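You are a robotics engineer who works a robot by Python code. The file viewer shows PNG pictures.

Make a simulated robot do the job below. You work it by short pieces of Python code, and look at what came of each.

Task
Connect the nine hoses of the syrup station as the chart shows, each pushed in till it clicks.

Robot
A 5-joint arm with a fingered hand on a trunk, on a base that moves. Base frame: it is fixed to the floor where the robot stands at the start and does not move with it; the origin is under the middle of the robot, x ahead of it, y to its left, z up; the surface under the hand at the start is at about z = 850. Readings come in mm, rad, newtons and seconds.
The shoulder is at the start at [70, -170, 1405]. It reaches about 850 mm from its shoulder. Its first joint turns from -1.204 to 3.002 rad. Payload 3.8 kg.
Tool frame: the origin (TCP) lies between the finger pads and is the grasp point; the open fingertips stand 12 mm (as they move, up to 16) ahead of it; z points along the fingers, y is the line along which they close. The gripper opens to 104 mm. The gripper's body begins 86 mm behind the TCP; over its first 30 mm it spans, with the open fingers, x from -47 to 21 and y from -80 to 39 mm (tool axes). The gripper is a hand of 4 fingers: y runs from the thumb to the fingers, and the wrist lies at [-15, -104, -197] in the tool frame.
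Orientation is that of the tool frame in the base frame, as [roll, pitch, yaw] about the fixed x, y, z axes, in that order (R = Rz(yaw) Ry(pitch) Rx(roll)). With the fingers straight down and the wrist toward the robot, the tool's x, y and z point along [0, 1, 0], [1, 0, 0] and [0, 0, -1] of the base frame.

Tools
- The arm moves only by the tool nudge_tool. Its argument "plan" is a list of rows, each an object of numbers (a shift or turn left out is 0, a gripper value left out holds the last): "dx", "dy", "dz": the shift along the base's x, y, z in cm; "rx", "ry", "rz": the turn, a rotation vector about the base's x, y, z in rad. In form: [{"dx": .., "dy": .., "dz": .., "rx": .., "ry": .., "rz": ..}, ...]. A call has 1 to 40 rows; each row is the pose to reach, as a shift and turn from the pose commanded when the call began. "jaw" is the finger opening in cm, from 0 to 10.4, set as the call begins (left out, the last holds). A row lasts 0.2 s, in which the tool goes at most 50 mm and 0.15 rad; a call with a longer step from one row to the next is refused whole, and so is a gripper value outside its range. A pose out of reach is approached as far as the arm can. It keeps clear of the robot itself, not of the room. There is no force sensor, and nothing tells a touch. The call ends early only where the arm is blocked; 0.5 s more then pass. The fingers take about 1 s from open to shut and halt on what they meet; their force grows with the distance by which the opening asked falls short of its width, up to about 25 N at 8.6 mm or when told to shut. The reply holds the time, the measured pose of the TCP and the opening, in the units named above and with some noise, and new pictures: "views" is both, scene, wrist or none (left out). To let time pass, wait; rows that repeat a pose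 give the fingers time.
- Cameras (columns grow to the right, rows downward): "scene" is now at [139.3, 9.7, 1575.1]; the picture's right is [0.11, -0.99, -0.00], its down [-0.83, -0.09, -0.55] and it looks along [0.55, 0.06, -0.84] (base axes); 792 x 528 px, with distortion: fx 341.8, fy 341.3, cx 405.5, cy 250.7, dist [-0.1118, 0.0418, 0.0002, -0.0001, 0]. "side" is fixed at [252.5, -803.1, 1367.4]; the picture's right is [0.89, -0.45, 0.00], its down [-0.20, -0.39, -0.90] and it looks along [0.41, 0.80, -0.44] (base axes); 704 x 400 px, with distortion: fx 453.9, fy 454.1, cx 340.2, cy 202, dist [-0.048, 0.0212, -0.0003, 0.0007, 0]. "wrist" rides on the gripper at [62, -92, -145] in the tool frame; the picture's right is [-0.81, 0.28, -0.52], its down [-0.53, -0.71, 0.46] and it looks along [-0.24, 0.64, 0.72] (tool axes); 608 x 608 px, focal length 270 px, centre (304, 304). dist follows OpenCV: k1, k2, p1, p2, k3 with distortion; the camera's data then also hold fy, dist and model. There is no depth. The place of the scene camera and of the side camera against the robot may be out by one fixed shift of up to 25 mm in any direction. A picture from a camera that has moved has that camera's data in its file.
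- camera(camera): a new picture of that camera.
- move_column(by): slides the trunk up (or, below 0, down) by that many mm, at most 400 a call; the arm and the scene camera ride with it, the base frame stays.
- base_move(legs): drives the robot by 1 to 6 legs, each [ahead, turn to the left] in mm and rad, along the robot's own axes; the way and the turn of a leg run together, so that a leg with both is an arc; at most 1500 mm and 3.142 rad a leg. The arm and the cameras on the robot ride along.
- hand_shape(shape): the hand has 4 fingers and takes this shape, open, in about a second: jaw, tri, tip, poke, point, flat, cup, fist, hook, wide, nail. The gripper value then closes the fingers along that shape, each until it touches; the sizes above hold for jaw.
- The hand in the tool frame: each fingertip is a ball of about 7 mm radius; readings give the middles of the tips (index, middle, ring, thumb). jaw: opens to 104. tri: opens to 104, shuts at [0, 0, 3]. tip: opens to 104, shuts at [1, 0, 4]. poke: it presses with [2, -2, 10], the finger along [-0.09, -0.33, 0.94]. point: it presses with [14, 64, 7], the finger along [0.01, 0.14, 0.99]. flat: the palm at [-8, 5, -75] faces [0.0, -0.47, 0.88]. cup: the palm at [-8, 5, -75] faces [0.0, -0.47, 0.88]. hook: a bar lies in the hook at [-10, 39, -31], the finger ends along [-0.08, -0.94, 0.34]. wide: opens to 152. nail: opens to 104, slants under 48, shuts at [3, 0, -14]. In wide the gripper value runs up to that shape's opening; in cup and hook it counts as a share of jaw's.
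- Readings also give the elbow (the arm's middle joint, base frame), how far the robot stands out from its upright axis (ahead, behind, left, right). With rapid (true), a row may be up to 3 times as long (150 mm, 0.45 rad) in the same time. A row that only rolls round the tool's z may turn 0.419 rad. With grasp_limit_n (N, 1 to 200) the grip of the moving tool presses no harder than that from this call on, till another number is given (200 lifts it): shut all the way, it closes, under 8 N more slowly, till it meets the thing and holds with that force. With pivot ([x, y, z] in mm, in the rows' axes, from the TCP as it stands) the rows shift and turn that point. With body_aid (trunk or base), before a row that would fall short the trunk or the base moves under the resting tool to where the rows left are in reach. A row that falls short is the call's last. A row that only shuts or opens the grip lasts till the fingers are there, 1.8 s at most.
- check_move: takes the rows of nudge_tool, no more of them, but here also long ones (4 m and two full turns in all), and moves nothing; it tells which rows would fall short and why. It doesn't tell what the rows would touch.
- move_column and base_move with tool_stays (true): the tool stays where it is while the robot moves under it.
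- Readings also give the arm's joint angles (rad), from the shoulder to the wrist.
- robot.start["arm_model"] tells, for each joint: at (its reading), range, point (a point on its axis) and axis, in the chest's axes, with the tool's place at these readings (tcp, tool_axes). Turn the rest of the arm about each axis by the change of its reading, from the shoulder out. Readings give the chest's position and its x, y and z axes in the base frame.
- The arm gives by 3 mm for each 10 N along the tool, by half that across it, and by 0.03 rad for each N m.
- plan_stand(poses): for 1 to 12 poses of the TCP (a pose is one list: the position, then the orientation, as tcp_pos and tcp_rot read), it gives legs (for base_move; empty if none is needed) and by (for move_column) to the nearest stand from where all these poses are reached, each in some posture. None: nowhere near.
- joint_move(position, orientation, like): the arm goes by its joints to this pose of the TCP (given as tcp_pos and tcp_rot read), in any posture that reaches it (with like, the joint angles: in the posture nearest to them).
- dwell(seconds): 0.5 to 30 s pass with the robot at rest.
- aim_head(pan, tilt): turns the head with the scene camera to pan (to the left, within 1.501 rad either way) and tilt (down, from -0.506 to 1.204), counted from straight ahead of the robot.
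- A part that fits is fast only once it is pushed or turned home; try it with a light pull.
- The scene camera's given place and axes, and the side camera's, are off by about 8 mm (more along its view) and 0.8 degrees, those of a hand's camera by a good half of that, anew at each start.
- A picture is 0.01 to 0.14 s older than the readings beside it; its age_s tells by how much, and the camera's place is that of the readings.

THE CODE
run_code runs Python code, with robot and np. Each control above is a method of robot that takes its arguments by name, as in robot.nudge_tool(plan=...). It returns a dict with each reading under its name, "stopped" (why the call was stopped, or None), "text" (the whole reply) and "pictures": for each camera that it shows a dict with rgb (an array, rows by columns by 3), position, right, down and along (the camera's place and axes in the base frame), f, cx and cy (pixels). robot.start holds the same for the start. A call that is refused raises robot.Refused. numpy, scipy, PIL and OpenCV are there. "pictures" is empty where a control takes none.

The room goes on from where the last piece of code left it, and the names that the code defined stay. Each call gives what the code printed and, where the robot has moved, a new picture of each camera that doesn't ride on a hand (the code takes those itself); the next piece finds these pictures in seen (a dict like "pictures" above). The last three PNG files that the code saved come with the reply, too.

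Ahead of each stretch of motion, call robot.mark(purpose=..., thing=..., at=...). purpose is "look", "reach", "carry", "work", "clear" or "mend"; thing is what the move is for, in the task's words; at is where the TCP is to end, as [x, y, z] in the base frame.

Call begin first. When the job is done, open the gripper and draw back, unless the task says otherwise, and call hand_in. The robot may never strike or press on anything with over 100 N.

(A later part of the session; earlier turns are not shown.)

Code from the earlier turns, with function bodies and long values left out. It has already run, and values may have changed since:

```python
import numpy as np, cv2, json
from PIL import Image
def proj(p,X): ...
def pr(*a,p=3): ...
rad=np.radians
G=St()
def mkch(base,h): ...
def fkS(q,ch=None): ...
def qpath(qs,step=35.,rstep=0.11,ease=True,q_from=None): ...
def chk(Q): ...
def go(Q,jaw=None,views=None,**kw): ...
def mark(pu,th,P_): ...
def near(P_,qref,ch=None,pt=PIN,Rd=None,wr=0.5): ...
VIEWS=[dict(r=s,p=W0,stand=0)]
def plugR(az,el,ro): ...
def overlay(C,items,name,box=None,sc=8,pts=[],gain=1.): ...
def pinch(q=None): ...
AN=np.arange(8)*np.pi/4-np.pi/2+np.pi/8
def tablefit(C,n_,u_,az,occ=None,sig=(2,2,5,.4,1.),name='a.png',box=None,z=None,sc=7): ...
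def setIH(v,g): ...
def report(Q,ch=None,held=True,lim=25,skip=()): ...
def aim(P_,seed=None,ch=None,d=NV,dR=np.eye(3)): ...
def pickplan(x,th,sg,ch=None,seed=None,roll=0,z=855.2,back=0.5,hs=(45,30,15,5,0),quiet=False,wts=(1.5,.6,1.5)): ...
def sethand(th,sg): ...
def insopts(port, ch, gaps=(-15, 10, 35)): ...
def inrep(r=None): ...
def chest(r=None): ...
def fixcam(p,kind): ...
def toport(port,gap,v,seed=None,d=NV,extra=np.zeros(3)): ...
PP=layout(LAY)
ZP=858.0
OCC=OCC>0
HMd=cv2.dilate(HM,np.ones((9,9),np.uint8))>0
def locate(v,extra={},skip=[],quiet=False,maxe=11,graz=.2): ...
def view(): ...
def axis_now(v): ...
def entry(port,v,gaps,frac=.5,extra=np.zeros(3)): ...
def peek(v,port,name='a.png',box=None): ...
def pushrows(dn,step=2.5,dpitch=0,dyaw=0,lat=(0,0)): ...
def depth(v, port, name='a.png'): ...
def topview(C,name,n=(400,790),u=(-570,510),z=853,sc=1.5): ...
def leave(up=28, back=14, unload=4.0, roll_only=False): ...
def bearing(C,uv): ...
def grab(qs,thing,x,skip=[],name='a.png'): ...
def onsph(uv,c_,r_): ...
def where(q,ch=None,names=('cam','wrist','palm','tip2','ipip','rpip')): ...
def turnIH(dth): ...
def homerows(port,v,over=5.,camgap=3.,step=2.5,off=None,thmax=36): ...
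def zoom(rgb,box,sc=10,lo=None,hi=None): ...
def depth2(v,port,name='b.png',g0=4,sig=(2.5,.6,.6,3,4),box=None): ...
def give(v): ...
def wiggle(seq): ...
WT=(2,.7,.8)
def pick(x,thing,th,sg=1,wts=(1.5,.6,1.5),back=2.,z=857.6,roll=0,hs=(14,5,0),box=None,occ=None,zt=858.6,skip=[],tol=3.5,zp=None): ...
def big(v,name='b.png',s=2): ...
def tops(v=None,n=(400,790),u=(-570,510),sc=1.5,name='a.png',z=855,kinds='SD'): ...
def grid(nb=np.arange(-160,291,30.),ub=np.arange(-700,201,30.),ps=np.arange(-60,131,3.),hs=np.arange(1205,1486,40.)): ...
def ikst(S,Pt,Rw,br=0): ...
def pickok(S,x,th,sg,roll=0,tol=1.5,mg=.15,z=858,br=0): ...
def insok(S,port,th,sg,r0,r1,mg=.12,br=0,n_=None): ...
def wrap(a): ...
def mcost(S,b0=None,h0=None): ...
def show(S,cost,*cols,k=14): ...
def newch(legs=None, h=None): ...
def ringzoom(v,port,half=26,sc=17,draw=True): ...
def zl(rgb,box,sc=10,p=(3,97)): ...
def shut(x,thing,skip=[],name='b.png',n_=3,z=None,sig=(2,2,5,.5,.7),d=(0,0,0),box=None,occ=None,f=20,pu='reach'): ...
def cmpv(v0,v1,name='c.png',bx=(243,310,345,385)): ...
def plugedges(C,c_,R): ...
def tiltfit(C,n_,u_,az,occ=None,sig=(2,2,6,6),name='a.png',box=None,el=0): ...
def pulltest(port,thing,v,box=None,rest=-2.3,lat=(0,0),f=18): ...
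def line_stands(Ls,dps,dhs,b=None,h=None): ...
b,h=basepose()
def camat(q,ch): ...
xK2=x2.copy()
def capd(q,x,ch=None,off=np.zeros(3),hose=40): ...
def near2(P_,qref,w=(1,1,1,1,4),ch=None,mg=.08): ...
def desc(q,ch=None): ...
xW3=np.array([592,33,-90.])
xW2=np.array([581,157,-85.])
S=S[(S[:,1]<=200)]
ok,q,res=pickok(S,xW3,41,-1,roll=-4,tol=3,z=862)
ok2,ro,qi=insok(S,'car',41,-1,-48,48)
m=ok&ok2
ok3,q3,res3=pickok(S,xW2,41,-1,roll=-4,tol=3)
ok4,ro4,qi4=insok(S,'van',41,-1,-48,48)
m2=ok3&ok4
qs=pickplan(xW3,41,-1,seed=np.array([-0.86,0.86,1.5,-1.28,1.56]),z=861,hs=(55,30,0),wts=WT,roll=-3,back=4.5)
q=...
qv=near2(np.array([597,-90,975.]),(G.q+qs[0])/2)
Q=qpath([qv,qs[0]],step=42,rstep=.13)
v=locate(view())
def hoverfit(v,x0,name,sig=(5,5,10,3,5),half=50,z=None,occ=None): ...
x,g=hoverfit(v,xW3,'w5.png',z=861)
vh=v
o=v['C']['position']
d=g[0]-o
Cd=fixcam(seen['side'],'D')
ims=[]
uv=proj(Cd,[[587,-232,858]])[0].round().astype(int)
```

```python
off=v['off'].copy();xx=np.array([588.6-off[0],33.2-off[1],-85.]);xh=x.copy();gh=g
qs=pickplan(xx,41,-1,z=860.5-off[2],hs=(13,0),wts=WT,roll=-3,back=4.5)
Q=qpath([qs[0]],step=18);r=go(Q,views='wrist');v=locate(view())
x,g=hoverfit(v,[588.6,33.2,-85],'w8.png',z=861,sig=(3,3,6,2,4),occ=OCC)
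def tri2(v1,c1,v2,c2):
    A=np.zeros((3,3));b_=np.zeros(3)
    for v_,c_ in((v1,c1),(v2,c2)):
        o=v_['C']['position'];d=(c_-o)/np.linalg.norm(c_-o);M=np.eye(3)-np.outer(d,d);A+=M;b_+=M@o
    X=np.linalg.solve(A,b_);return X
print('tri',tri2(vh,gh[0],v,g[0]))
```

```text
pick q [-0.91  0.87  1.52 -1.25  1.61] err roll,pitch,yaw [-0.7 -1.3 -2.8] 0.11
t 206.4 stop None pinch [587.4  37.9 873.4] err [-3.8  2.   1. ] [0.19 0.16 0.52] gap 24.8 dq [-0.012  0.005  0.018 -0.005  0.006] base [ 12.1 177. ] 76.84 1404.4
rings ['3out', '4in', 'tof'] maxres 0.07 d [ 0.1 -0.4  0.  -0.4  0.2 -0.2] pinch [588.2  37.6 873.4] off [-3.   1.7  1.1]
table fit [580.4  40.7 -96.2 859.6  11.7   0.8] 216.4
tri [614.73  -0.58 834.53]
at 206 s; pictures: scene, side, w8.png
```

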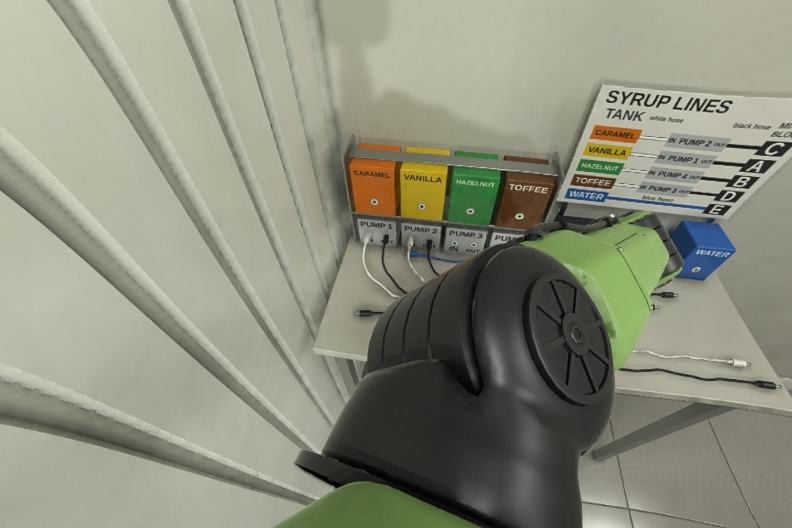

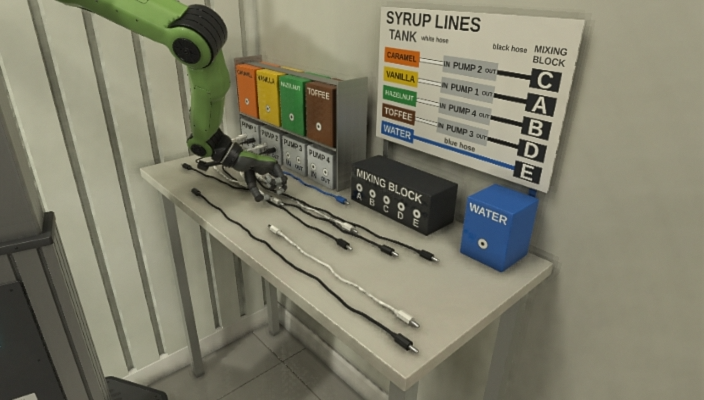

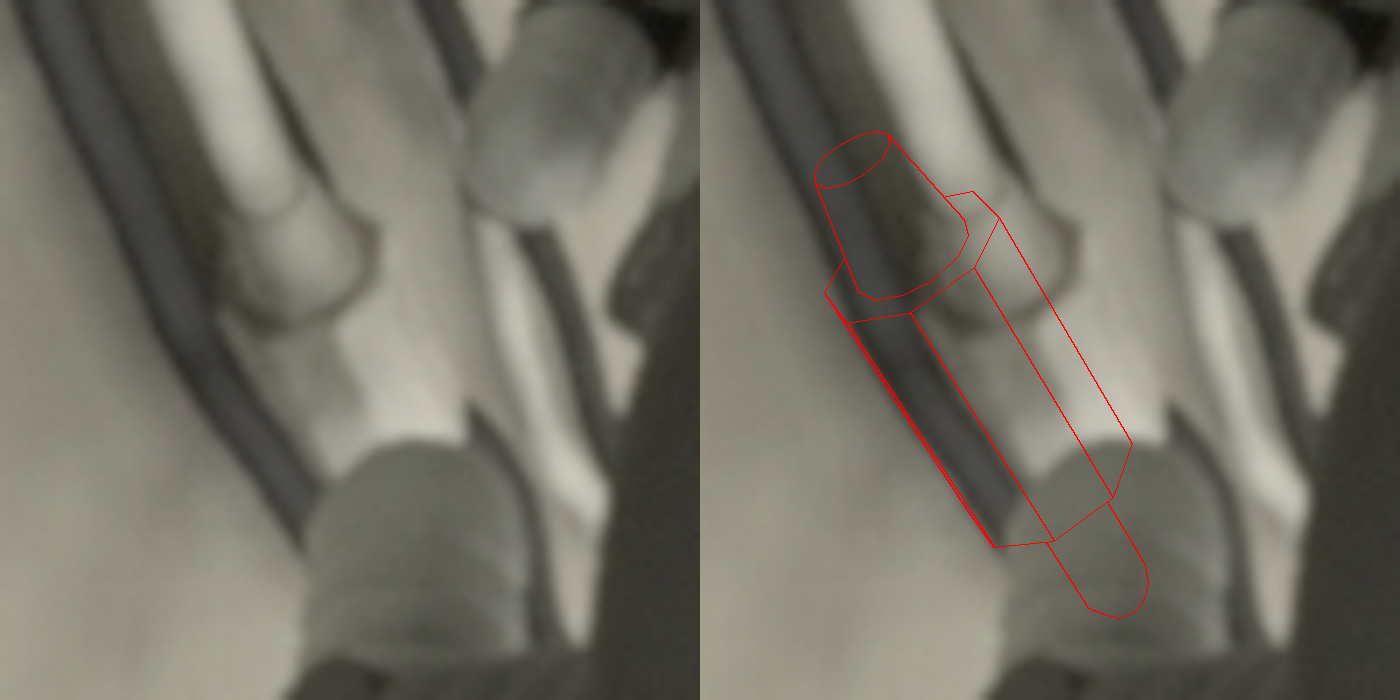

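```python
def depthscan(vh,gh,v,zs,name,half=(28,38),sc=7):
    o=vh['C']['position'];d=gh[0]-o;ims=[];cs=[o+d*(z_-o[2])/d[2] for z_ in zs];uv=proj(v['C'],cs[len(cs)//2])[0].round().astype(int)
    for i,c_ in enumerate(cs):
        im=overlay(v['C'],[(c_,gh[1])],None,box=(uv[0]-half[0],uv[1]-half[1],uv[0]+half[0],uv[1]+half[1]),sc=sc,gain=1.3);ims.append(im[:,im.shape[1]//2:]);print(c_.round(1))
    Image.fromarray(np.hstack(ims)).save(name);return cs
cs=depthscan(vh,gh,v,(857.5,859.5,861.5,863.5),'w9.png')
```

```text
[592.2  28.9 857.5]
[590.1  31.5 859.5]
[587.9  34.  861.5]
[585.8  36.5 863.5]
at 206 s; pictures: w9.png
```

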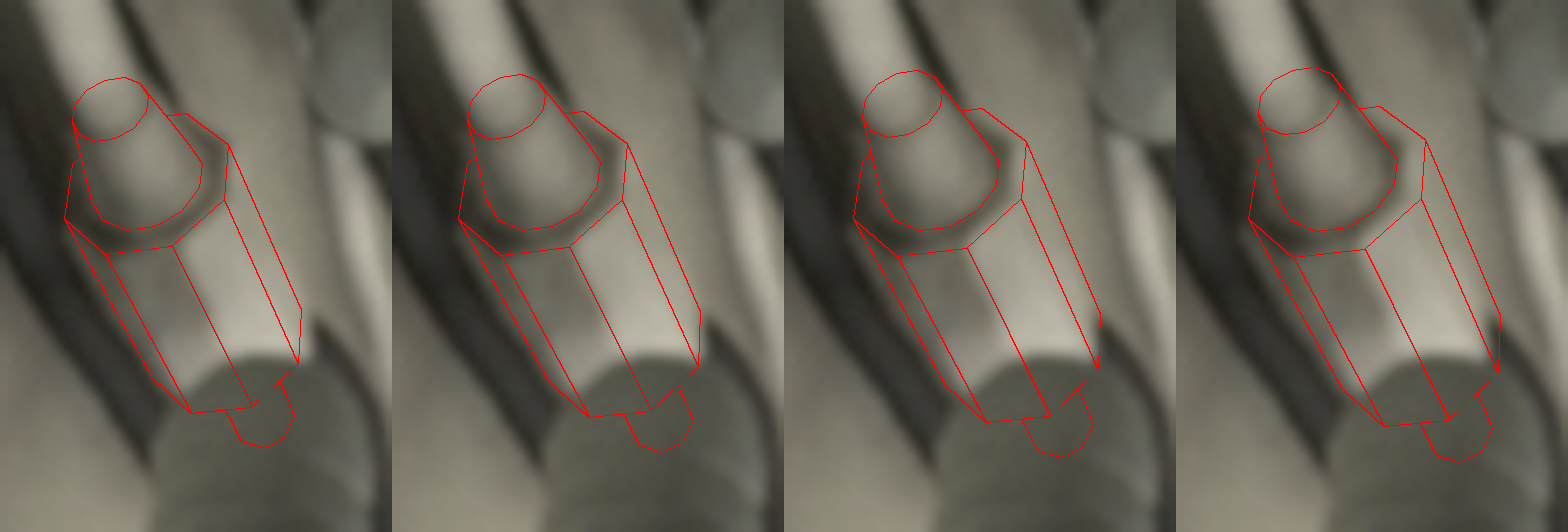

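```python
ims=[]
for v_ in (vh,v):
    im=topview(v_['C'],None,n=(560,635),u=(-20,190),z=853,sc=7).copy()
    for xx_ in ([590.3,31.2,-85],):
        A=plugR(rad(xx_[2]),0,0);P_=np.array([[a_,b_,0] for a_,b_ in((-12.7,-7.3),(12.7,-7.3),(12.7,7.3),(-12.7,7.3))])@A.T+[xx_[0],xx_[1],0]
        cv2.polylines(im,[np.stack([(190-P_[:,1])*7,(635-P_[:,0])*7],1).astype(np.int32)],True,(255,0,0),1)
    ims.append(im)
Image.fromarray(np.vstack(ims)).save('x0.png')
```

```text
at 206 s; pictures: x0.png
```

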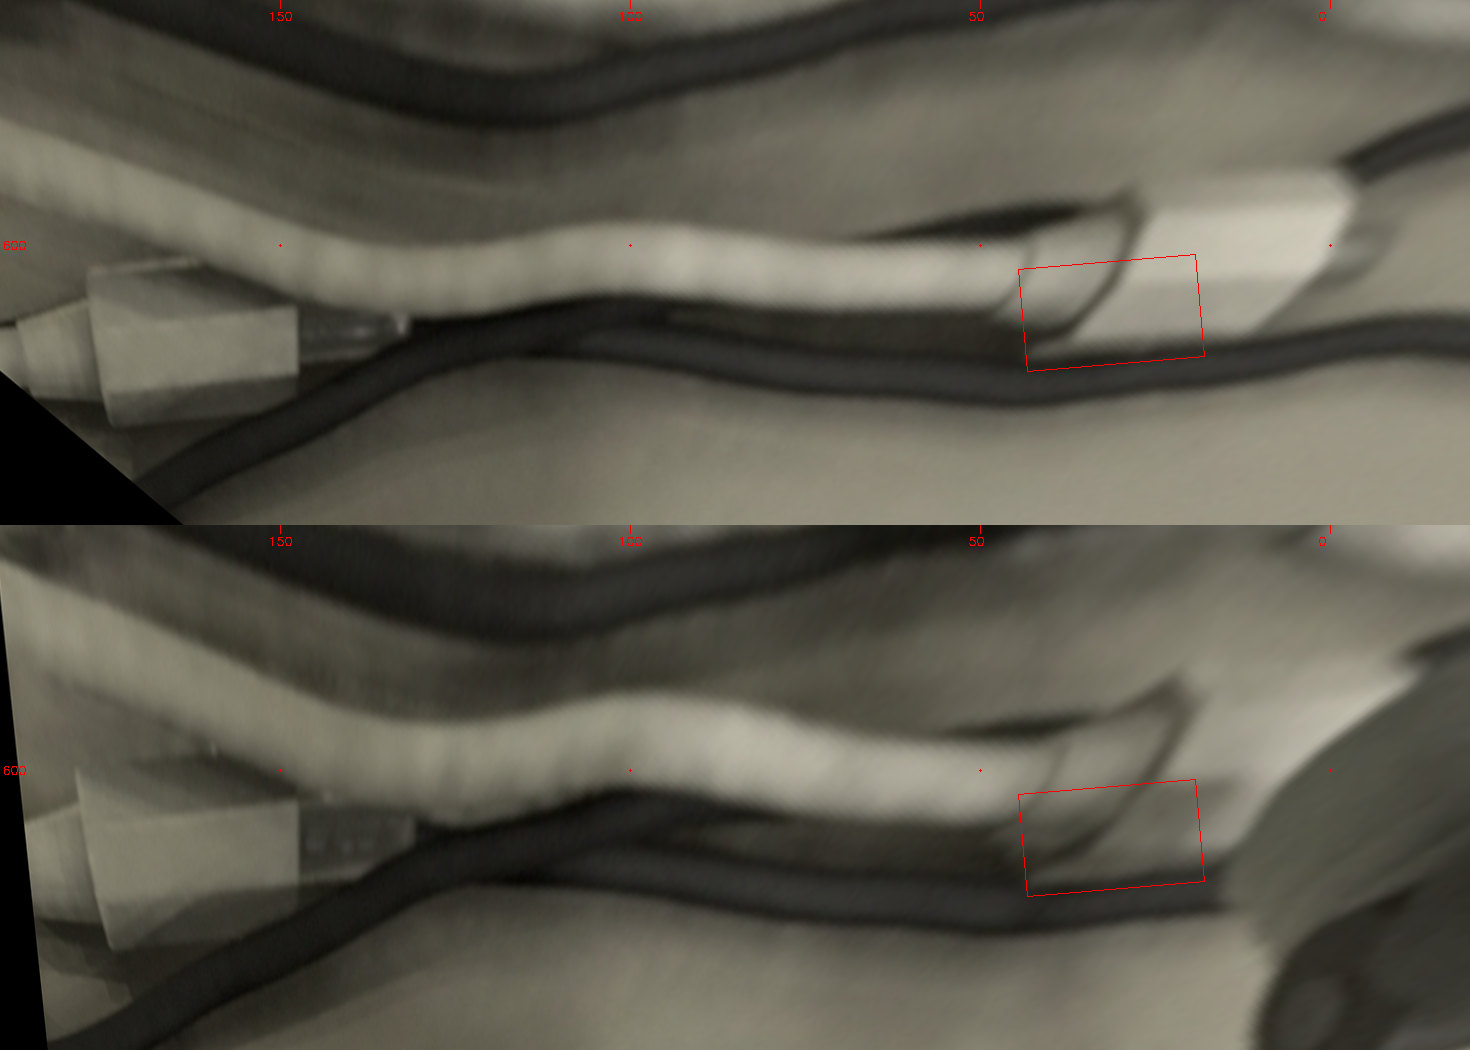

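```python
print(np.degrees(AN) if np.ndim(AN) else AN,ZP)
off=v['off'].copy();xx=np.array([590.2-off[0],31.4-off[1],-85.])
qs=pickplan(xx,41,-1,z=858.6-off[2],hs=(5,0),wts=WT,roll=-3,back=3.5)
r=go(qs,views='wrist');v=locate(view());Tp,TR=v['T']
tp=[(Tp+TR@np.array(r['fingertips'][i])).round(1) for i in (0,3)];print('tips',tp)
gW=(np.array([590.3,31.2,859.3]),gh[1]);BM=(268,300,352,400);overlay(v['C'],[gW],'x1.png',box=BM,sc=8,gain=1.3)
```

```text
[-67.5 -22.5  22.5  67.5 112.5 157.5 202.5 247.5] 858.0
pick q [-0.91  0.87  1.5  -1.24  1.61] err roll,pitch,yaw [-0.7 -1.3 -3. ] 0.11
t 207.1 stop None pinch [590.3  36.3 858.3] err [-2.6  3.2  0.7] [-0.    0.06  0.49] gap 24.8 dq [-0.007  0.004  0.015 -0.008  0.   ] base [ 12.1 177. ] 76.84 1404.4
rej tof 12.3 [  53.66 1016.15    1.14]
rings ['3out', '4in'] maxres 0.04 d [ 0.7 -1.1 -0.5 -1.   0.6 -0.8] pinch [590.7  35.2 858.4] off [-2.3  2.1  0.8]
tips [array([611.9,  35.8, 858.8]), array([571.7,  33.8, 859. ])]
at 207 s; pictures: scene, side, x1.png
```

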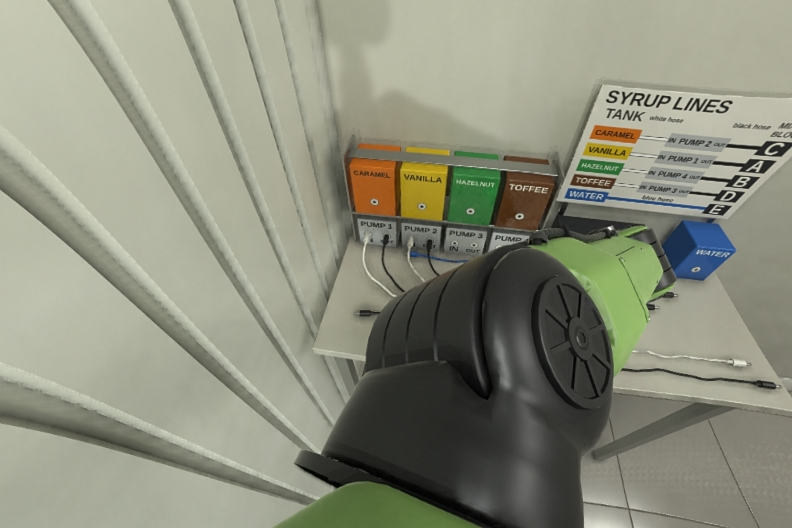

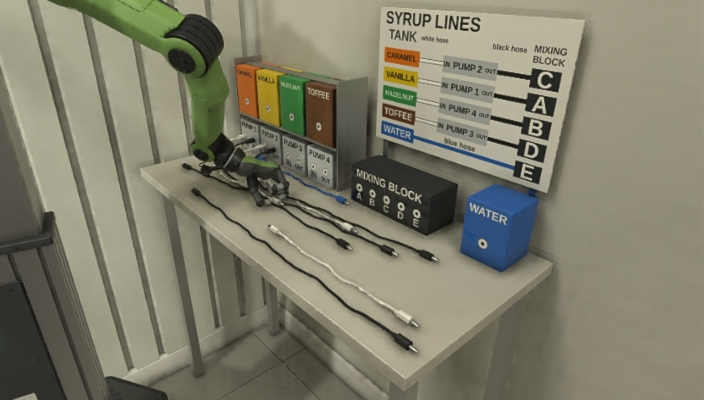

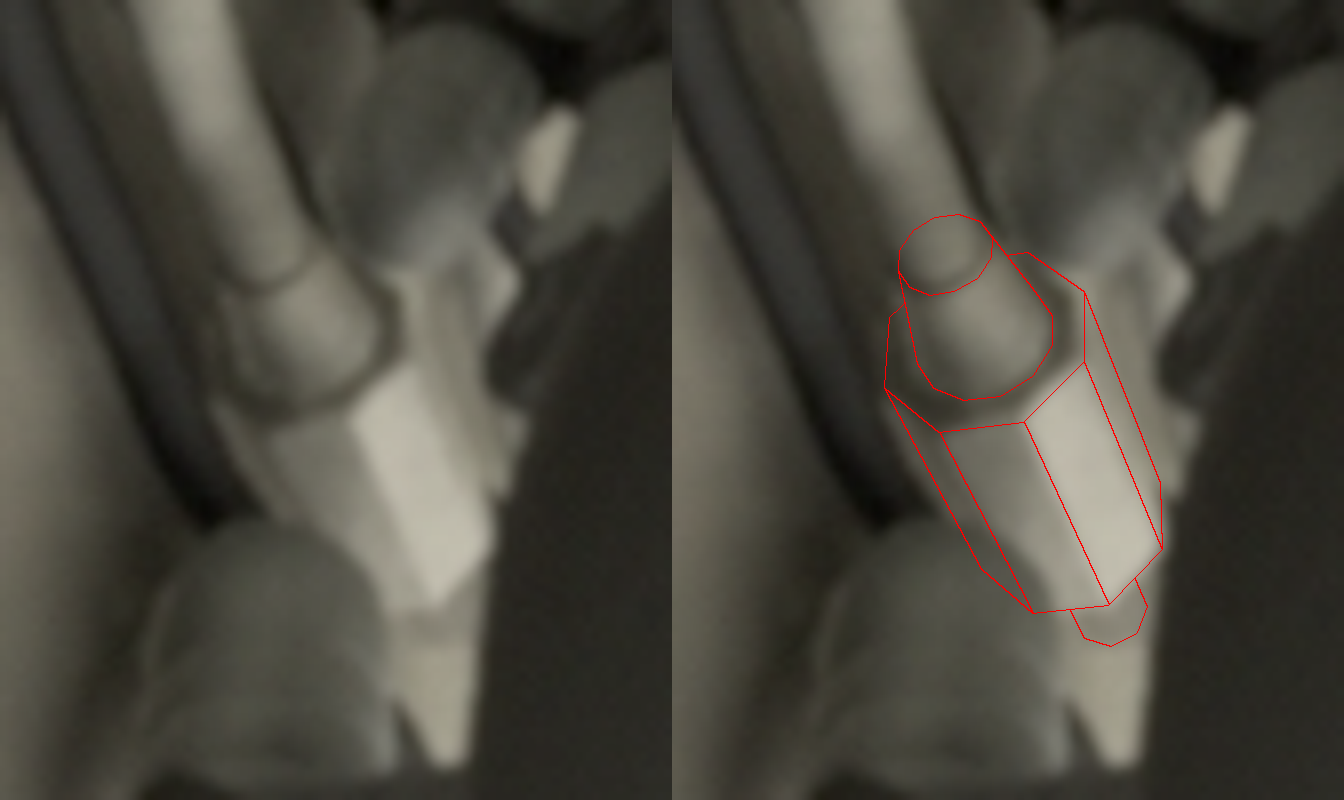

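```python
def shutm(thing,x,zp,name='b.png',f=6,d=(0,0,0),n_=3,sig=(1.5,1.5,4,1.5,3),skip=[],pu='reach'):
    q=near(pinch(G.q)+np.array(d,float),G.q,wr=2) if np.any(d) else G.q
    mark(pu,thing,fkS(q)[0]);r=go([q]*n_,jaw=0,grasp_limit_n=f,views='wrist');v=locate(view(),skip=skip)
    Tp,TR=v['T'];print('tips',[(Tp+TR@np.array(r['fingertips'][i])).round(1) for i in (0,3)],r['fingertips'])
    x,g=tablefit(v['C'],*x[:3],OCC,box=BM,sig=sig,name=name,z=zp,sc=8);setIH(v,g);inrep();G.ref=(v,G.c.copy(),G.Rp.copy());return x,g,v
x,g,v=shutm('white hose of P2 IN, free plug',[590.7,31.2,-87],859.6,'x2.png')
```

```text
t 208.9 stop None pinch [590.3  36.6 858.6] err [-2.7  3.4  1. ] [-0.06  0.19  0.49] gap 7.9 dq [-0.009  0.004  0.017 -0.008  0.   ] base [ 12.1 177. ] 76.84 1404.4
rej tof 12.7 [  53.74 1015.7     1.14]
rings ['3out', '4in'] maxres 0.03 d [ 0.6 -0.9 -0.3 -0.4  0.3 -0.7] pinch [590.6  35.6 858.9] off [-2.4  2.5  1.3]
tips [array([603.5,  35.3, 858. ]), array([577.8,  35.3, 858.7])] [[3.2, 11.6, -12.7], [-8.1, -3.3, -52.7], [-25.1, -5.5, -60.9], [3.0, -14.1, -14.7]]
table fit [589.7  31.9 -88.8 862.7  -4.9   0.5] 148.8
plug centre vs tips (fwd,left,up) [ 3.1 -1.1  4.6] yaw 1.4 theta 44.6 tip dist 25.8
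at 209 s; pictures: scene, side, x2.png
```

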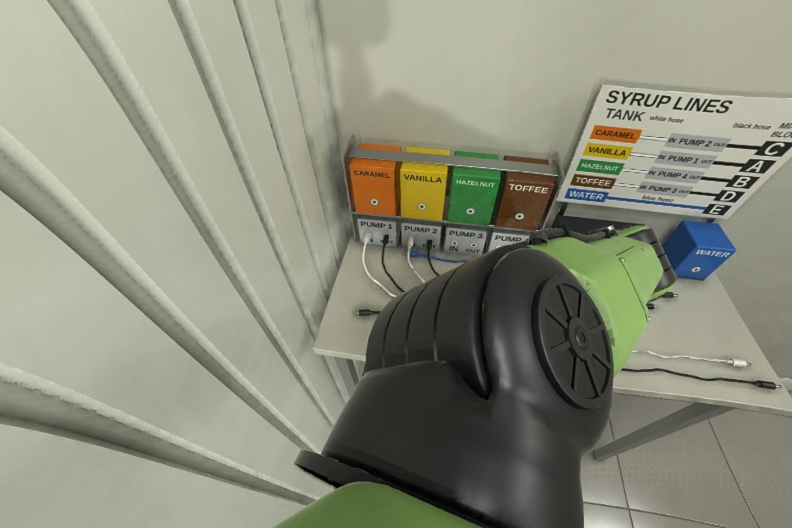

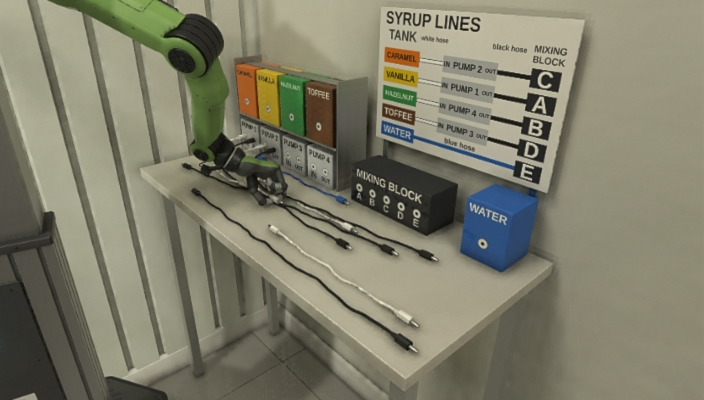

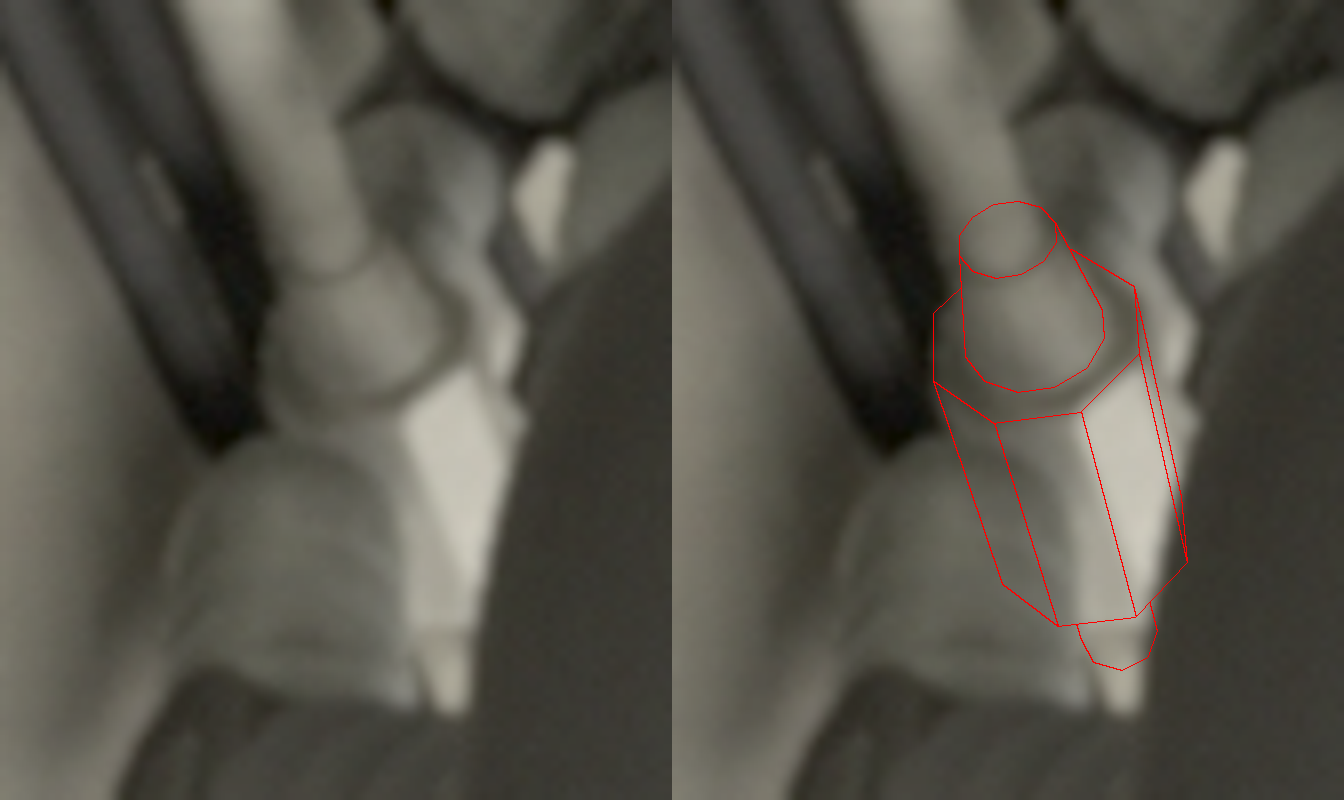

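```python
q1=near(pinch(G.q)+[0,0,3.8],G.q,wr=2)
r=go([G.q,q1,q1],jaw=1.7,views='wrist');v=locate(view(),skip=['tof']);Tp,TR=v['T']
print('tips',[(Tp+TR@np.array(r['fingertips'][i])).round(1) for i in (0,3)])
x,g=tablefit(v['C'],590.5,31.5,-88,OCC,box=BM,sig=(1,1,3,1.5,3),name='x3.png',z=862,sc=8)
```

```text
t 210.1 stop None pinch [590.5  36.7 863. ] err [-2.4  3.6  1.6] [0.2  0.03 0.29] gap 18.0 dq [-0.011  0.005  0.017 -0.006  0.007] base [ 12.1 177. ] 76.84 1404.4
rej 4in 11.4 [ 80.69 895.01   1.04]
rings ['3out'] maxres 0.01 d [-0.  -1.3 -0.   0.2 -0.  -0.8] pinch [591.1  35.4 862.6] off [-1.9  2.3  1.2]
tips [array([608.2,  35.7, 863. ]), array([575.3,  34.8, 862.4])]
table fit [590.1  32.4 -89.  864.   -0.6   0.6] 159.4
at 210 s; pictures: scene, side, x3.png
```

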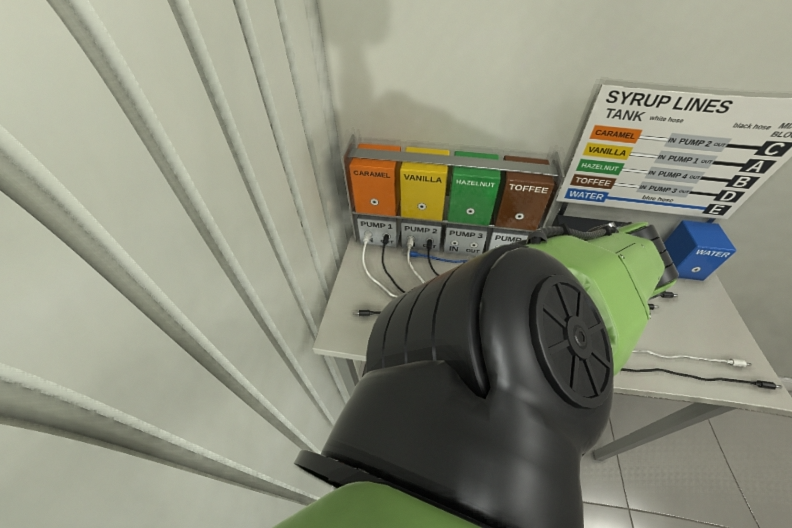

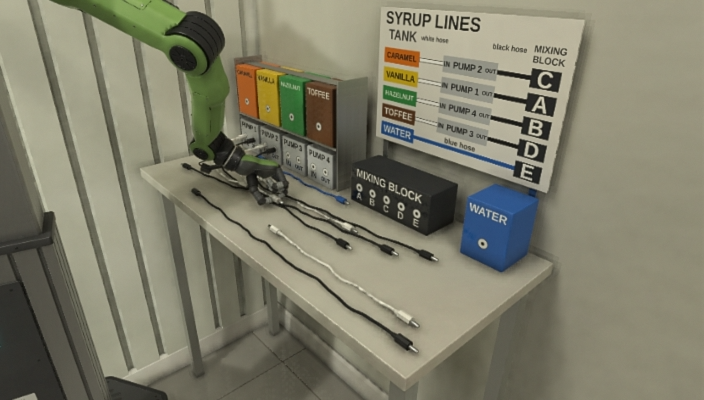

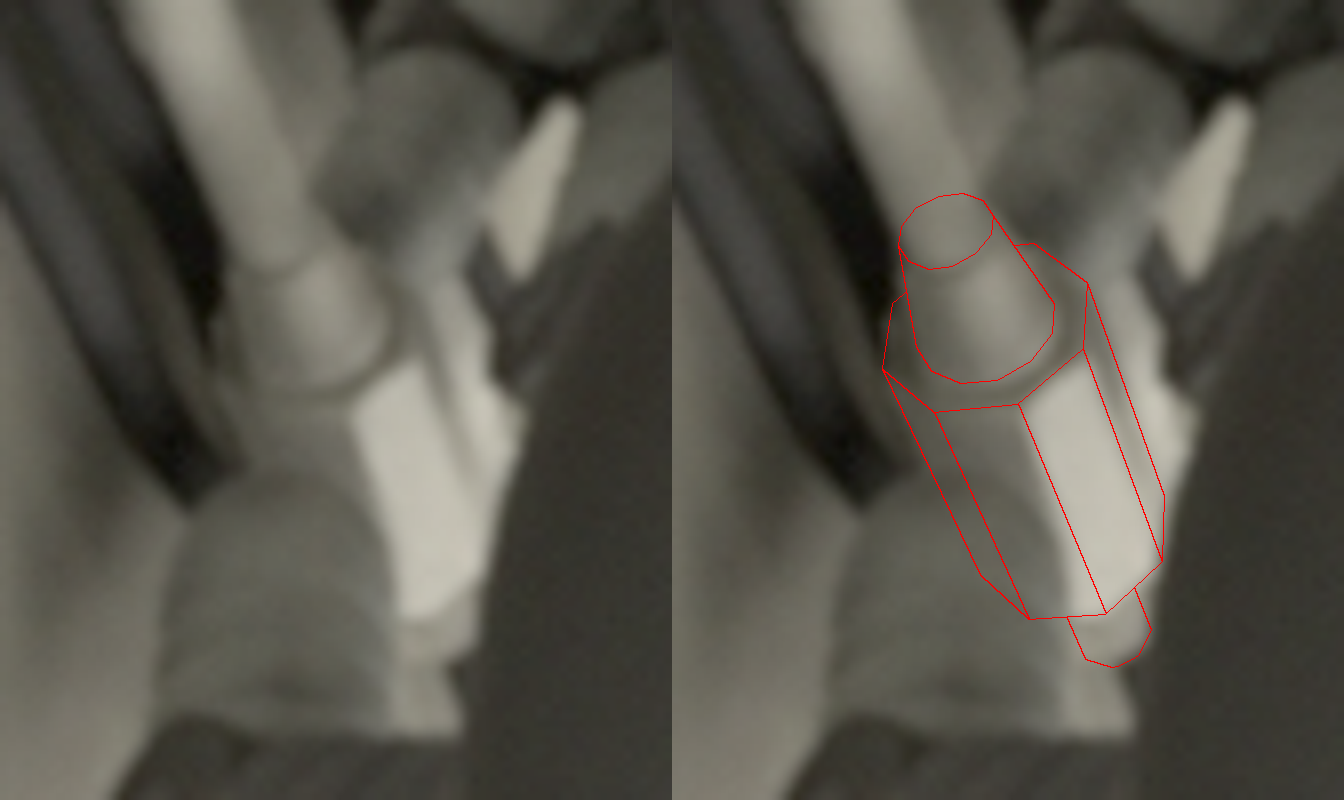

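```python
x,g,v=shutm('white hose of P2 IN, free plug',[590.7,32,-89],863.6,'x4.png',d=(0,0,.7),skip=['tof'],sig=(1,1,3,1.5,3))
o=insopts('car',chest());print([(a_[0],a_[1].round(2).tolist()) for a_ in o])
```

```text
t 211.3 stop None pinch [588.7  35.7 864.5] err [-4.2  2.5  2.4] [0.11 0.08 0.31] gap 11.9 dq [-0.011  0.006  0.019 -0.009  0.009] base [ 12.1 177. ] 76.84 1404.4
rej 4in 12.7 [ 80.34 895.66   1.07]
rings ['3out'] maxres 0.01 d [-0.1 -1.2 -0.4 -0.1  0.3 -0.7] pinch [589.7  35.  863.7] off [-3.3  1.9  1.6]
tips [array([603.7,  35.2, 863.8]), array([577.2,  34.9, 865. ])] [[3.0, 12.7, -13.6], [-8.4, -3.2, -52.2], [-25.1, -7.2, -59.2], [2.2, -13.7, -16.0]]
table fit [590.   31.5 -89.7 864.8  -0.3   0.6] 165.6
plug centre vs tips (fwd,left,up) [ 3.5 -0.4  0.4] yaw -0.2 theta 40.0 tip dist 26.5
[([-68, -69, -70], [0.5, 0.74, 0.93, -1.54, -1.23])]
at 211 s; pictures: scene, side, x4.png
```

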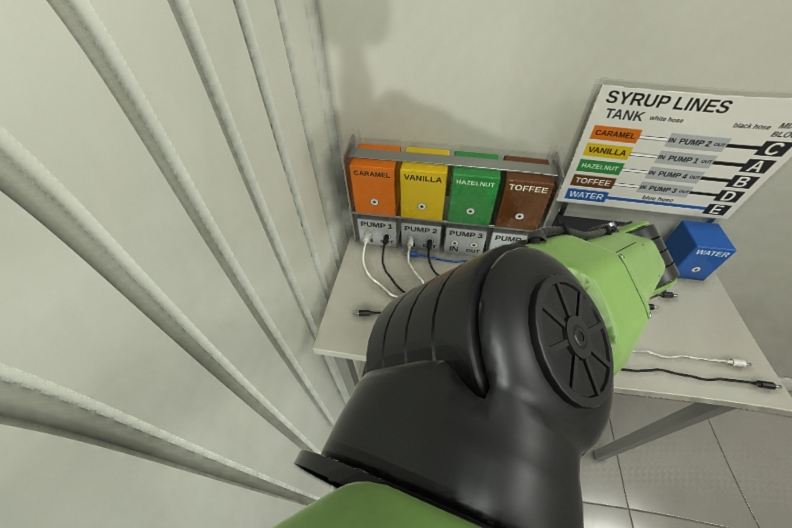

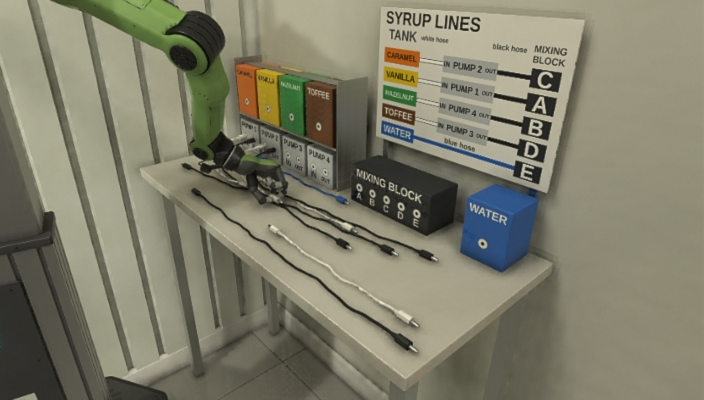

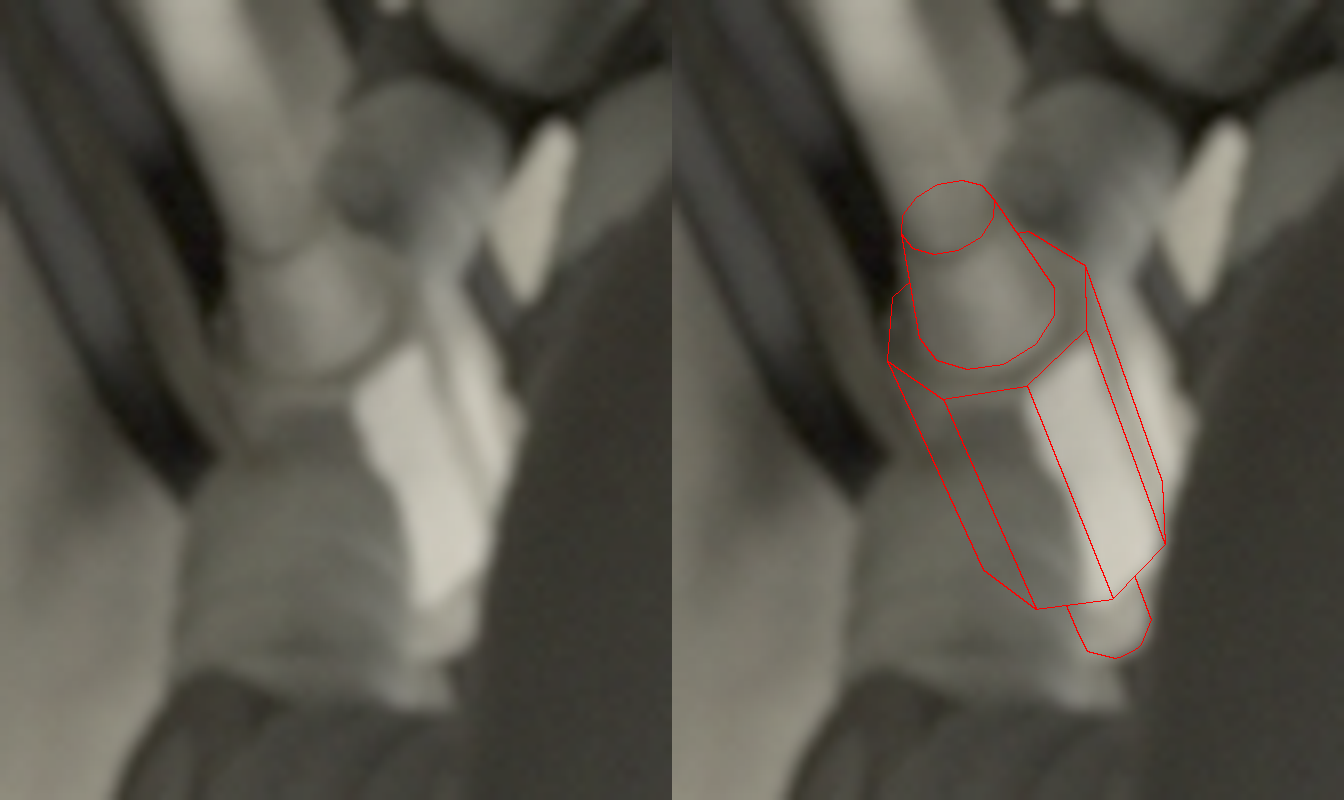

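```python
def insline(port,seed,ch=None,gaps=(-16,-8,0,10,25,45)):
    q=np.array(seed,float);out=[]
    for gp_ in gaps:
        q,ro,e=aim(PP[port]-[gp_,0,0],q,ch);out.append(q);pr('gap',gp_,q,'roll',round(ro,1),'err',round(e,2),p=2)
    return out
for hh in (1404.4,1424,1444):
    print(hh);L=insline('car',[-0.49,1.26,1.38,-0.25,0.53],mkch(b,hh))
```

```text
1404.4
gap -16 [-0.7   1.46  1.43 -0.21  0.77] roll 2.5 err 0.0
gap -8 [-0.76  1.51  1.47 -0.26  0.82] roll 4.7 err 0.0
gap 0 [-0.85  1.61  1.51 -0.31  0.92] roll 8.2 err 0.0
gap 10 [-0.88  1.64  1.56 -0.37  0.94] roll 9.5 err 2.05
gap 25 [-0.88  1.63  1.62 -0.45  0.94] roll 10.0 err 4.47
gap 45 [-0.89  1.63  1.7  -0.55  0.93] roll 10.5 err 6.44
1424
gap -16 [-0.56  1.28  1.37 -0.15  0.6 ] roll -2.5 err 0.0
gap -8 [-0.59  1.31  1.41 -0.19  0.62] roll -1.1 err 0.0
gap 0 [-0.62  1.33  1.45 -0.23  0.64] roll 0.2 err 0.0
gap 10 [-0.66  1.36  1.5  -0.28  0.67] roll 1.7 err 0.0
gap 25 [-0.7   1.4   1.57 -0.36  0.7 ] roll 3.8 err 0.0
gap 45 [-0.76  1.44  1.65 -0.44  0.75] roll 6.0 err 0.0
1444
gap -16 [-0.47  1.17  1.29 -0.08  0.49] roll -5.7 err 0.0
gap -8 [-0.5   1.18  1.34 -0.13  0.51] roll -4.3 err 0.0
gap 0 [-0.52  1.2   1.38 -0.17  0.52] roll -3.0 err 0.0
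gap 10 [-0.55  1.22  1.43 -0.22  0.53] roll -1.6 err 0.0
gap 25 [-0.59  1.24  1.51 -0.3   0.55] roll 0.3 err 0.0
gap 45 [-0.63  1.26  1.59 -0.39  0.56] roll 2.3 err 0.0
at 211 s; pictures: none, as the robot has not moved
```

```python
chC=mkch(b,1449.4);OFFc=np.array([-3.,1.8,1.2])
L=insline('car',[-0.47,1.17,1.29,-0.08,0.49],chC)
qpre=aim(PP['car']-[12,0,0]-OFFc,L[3],chC)[0];q45=aim(PP['car']-[50,8,0]-OFFc,L[5],chC)[0]
def carryplan(vias,qend,q0=None,ch=None,w=(1,1,1,1,2)):
    q0=G.q if q0 is None else q0;P=[fkS(q0,ch)[0]]+[np.array(p_,float) for p_ in vias]+[fkS(qend,ch)[0]];s=np.r_[0,np.cumsum(np.linalg.norm(np.diff(P,axis=0),axis=1))];s/=s[-1];out=[]
    for P_,t in zip(P[1:-1],s[1:-1]):
        out.append(near2(P_,q0*(1-t)+qend*t,w=w,ch=ch));print(desc(out[-1],ch))
    return out
way=carryplan([(605,110,955),(635,250,1000)],q45,ch=chC);print(desc(q45,chC));print(desc(qpre,chC))
Q=qpath(way+[q45,qpre],step=30,rstep=.12);print(len(Q));report(Q,ch=chC,lim=30);report([L[0]],ch=chC)
def ringsvis(q,ch=None):
    C=camat(q,ch or G.ch);o={}
    for k,X_ in PP.items():
        if (X_-C['position'])@C['along']<30: continue
        an=np.linspace(0,6.28,12);b_=proj(C,X_+12*np.stack([0*an,np.cos(an),np.sin(an)],1))
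        if b_.min()<3 or b_.max()>604: continue
        o[k]=(b_.mean(0).round().tolist(),round(float(HMd[b_[:,1].astype(int),b_[:,0].astype(int)].mean()),1))
    print(o)
for q in (way[-1],q45,qpre): ringsvis(q,chC)
```

```text
gap -16 [-0.45  1.14  1.27 -0.06  0.47] roll -6.4 err 0.0
gap -8 [-0.48  1.16  1.32 -0.11  0.48] roll -5.0 err 0.0
gap 0 [-0.5   1.17  1.36 -0.15  0.49] roll -3.7 err 0.0
gap 10 [-0.53  1.18  1.42 -0.21  0.5 ] roll -2.3 err 0.0
gap 25 [-0.57  1.21  1.49 -0.28  0.51] roll -0.4 err 0.0
gap 45 [-0.6   1.22  1.58 -0.37  0.53] roll 1.7 err 0.0
q [-1.02  1.08  1.75 -1.26  1.34] pinch [605. 110. 954.] az -64 el 7 roll 7 cam [ 459.  195. 1015.] wrist [ 475.  179. 1104.] elbow [ 458.   21. 1341.]
q [-0.93  1.3   1.85 -1.12  0.95] pinch [636. 250. 998.] az -31 el 9 roll 14 cam [ 468.  255. 1065.] wrist [ 493.  261. 1153.] elbow [ 498.   77. 1371.]
q [-0.65  1.26  1.6  -0.39  0.56] pinch [ 670.  403. 1013.] az 0 el 0 roll 3 cam [ 538.  303. 1085.] wrist [ 571.  306. 1171.] elbow [ 499.   95. 1349.]
q [-0.53  1.18  1.41 -0.2   0.5 ] pinch [ 708.  411. 1013.] az 0 el 0 roll -2 cam [ 576.  304. 1075.] wrist [ 609.  298. 1160.] elbow [ 490.   97. 1324.]
19
clear rack/ntip:8@18 rack/rpip:23@18 rack/rdip:25@18 rack/plug:30@18 | margin 0.13
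clear rack/ntip:-17@0 rack/rpip:-2@0 rack/rdip:0@0 rack/plug:5@0 rack/ttip:7@0 rack/tip2:7@0 rack/itip:9@0 rack/mpip:10@0 rack/mdip:10@0 rack/idip:13@0 rack/rmcp:18@0 rack/imid:22@0 | margin 0.7
{'1in': ([324.0, 177.0], 0.0), '1out': ([309.0, 216.0], 0.0), 'car': ([423.0, 209.0], 0.0), '2in': ([288.0, 269.0], 0.0), '2out': ([271.0, 311.0], 0.0), 'van': ([383.0, 322.0], 1.0), '3in': ([249.0, 368.0], 0.0), '3out': ([231.0, 414.0], 0.0), 'haz': ([340.0, 447.0], 1.0), '4in': ([206.0, 476.0], 0.0), '4out': ([187.0, 525.0], 0.0), 'tof': ([292.0, 583.0], 0.0)}
{'1in': ([238.0, 355.0], 0.0), '1out': ([210.0, 400.0], 0.0), 'car': ([342.0, 400.0], 1.0), '2in': ([159.0, 483.0], 0.0), '2out': ([103.0, 574.0], 0.0)}
{'1in': ([207.0, 347.0], 0.0), '1out': ([174.0, 401.0], 0.0), 'car': ([329.0, 383.0], 1.0), '2in': ([109.0, 505.0], 0.0)}
at 211 s; pictures: none, as the robot has not moved
```

```python
def rect(C,n_,u,z,sc=3,img=None):
    U_,Z_=np.meshgrid(np.arange(u[1],u[0],-1/sc),np.arange(z[1],z[0],-1/sc));X_=np.stack([n_+0*U_.ravel(),U_.ravel(),Z_.ravel()],1);uv=proj(C,X_).astype(np.float32);uv[(X_-C['position'])@C['along']<10]=-99
    mx,my=uv[:,0].reshape(U_.shape),uv[:,1].reshape(U_.shape)
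    im=cv2.remap(C['rgb'] if img is None else img,mx,my,cv2.INTER_CUBIC);mk=cv2.remap((~HMd).astype(np.uint8),mx,my,cv2.INTER_NEAREST)>0
    return im,mk
for i,v_ in enumerate(VIEWS):
    if len(v_.get('obs',{}))>=3 and 'C' in v_: print(i,v_['C']['position'].round(),list(v_['obs']),end=' | ')
```

```text
7 [ 700.  351. 1051.] ['2in', '2out', 'van'] | 8 [ 612.  255. 1082.] ['2in', '2out', '3in', '3out', 'haz', '4in', '4out', 'tof'] | 9 [ 556.  328. 1007.] ['1in', '1out', '2in', '3in', '3out'] | 10 [ 556.  328. 1007.] ['1in', '1out', '2in', '3in', '3out'] | 11 [ 552.  325. 1032.] ['1in', '1out', 'car', '2in', 'van', 'haz'] | 12 [ 681.  280. 1068.] ['2in', '2out', '3in', '3out'] | 14 [ 568.  334. 1062.] ['1in', '1out', 'car', '2in', 'van', 'haz'] | 15 [574. 338. 994.] ['1in', '1out', '2in', '3in', '3out'] | 16 [575. 337. 993.] ['1in', '1out', '2in', '3in', '3out'] | 23 [ 523.  426. 1003.] ['1in', '1out', '2in'] | 24 [ 504.  409. 1012.] ['1in', '1out', '2in'] | 25 [528. 425. 995.] ['1in', '1out', '2in'] | 26 [528. 425. 993.] ['1in', '1out', '2in'] | 27 [576. 343. 994.] ['1in', '1out', '2in', '3in', '3out'] | 28 [ 508.  340. 1018.] ['1in', '1out', '2in', 'van', '3out'] | 29 [509. 340. 993.] ['1in', '1out', '2in', '3in', '3out'] | 30 [509. 340. 992.] ['1in', '1out', '2in', '3in', '3out'] | 40 [ 583.  354. 1022.] ['1out', '2in', '3out'] | 41 [579. 349. 996.] ['1out', '2in', '3in', '3out'] | 42 [580. 348. 995.] ['1out', '2in', '3in', '3out'] | 47 [ 451.  194. 1026.] ['2in', '3in', '3out', '4in', '4out'] | 48 [ 453.  166. 1019.] ['2in', '3in', '3out', '4in', '4out'] | 49 [454. 145. 996.] ['2in', '3in', '3out', '4in', '4out'] | 50 [455. 144. 996.] ['2in', '3in', '3out', '4in', '4out'] | 51 [ 461.  146. 1019.] ['2in', '3in', '3out', '4in', '4out'] | 52 [ 461.  401. 1066.] ['car',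 'van', 'haz'] | 56 [ 649.  409. 1000.] ['2in', '3in', '3out', '4in', '4out'] | 57 [651. 410. 995.] ['2in', '3in', '3out', '4in', '4out'] | 58 [650. 410. 994.] ['2in', '3in', '3out', '4in', '4out'] | 59 [649. 409. 993.] ['2in', '3in', '3out', '4in', '4out'] | 63 [640. 411. 992.] ['2in', '3in', '3out', '4in', '4out'] | 64 [640. 412. 993.] ['2in', '3in', '3out', '4in', '4out'] | 65 [629. 404. 995.] ['2in', '3in', '3out', '4in', '4out'] | 66 [629. 404. 995.] ['2in', '3in', '3out', '4in', '4out'] | 67 [629. 404. 994.] ['2in', '3in', '3out', '4in', '4out'] | 68 [629. 404. 994.] ['2in', '3in', '3out', '4in', '4out'] | 75 [ 571.  281. 1014.] ['3in', '3out', 'haz', '4in', '4out', 'tof'] | 76 [495. -61. 918.] ['B', 'C', 'D', 'E'] | 77 [505. -54. 887.] ['B', 'C', 'D'] | 78 [496. -55. 885.] ['B', 'C', 'D'] | 79 [496. -54. 886.] ['B', 'C', 'D'] | 81 [486. 155. 957.] ['3out', '4in', '4out', 'tof'] | 82 [493. 154. 928.] ['3out', '4in', 'tof'] |
at 211 s; pictures: none, as the robot has not moved
```

```python
ims=[]
for i in (11,14,52,47,75,81):
    im,mk=rect(VIEWS[i]['C'],748.7,(-20,490),(850,1170),sc=1.5);im=im.copy();im[~mk]//=3;cv2.putText(im,str(i),(5,20),0,.7,(255,0,0),2);ims.append(im)
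Image.fromarray(np.vstack([np.hstack(ims[i:i+2]) for i in (0,2,4)])).save('x5.png')
```

```text
at 211 s; pictures: x5.png
```

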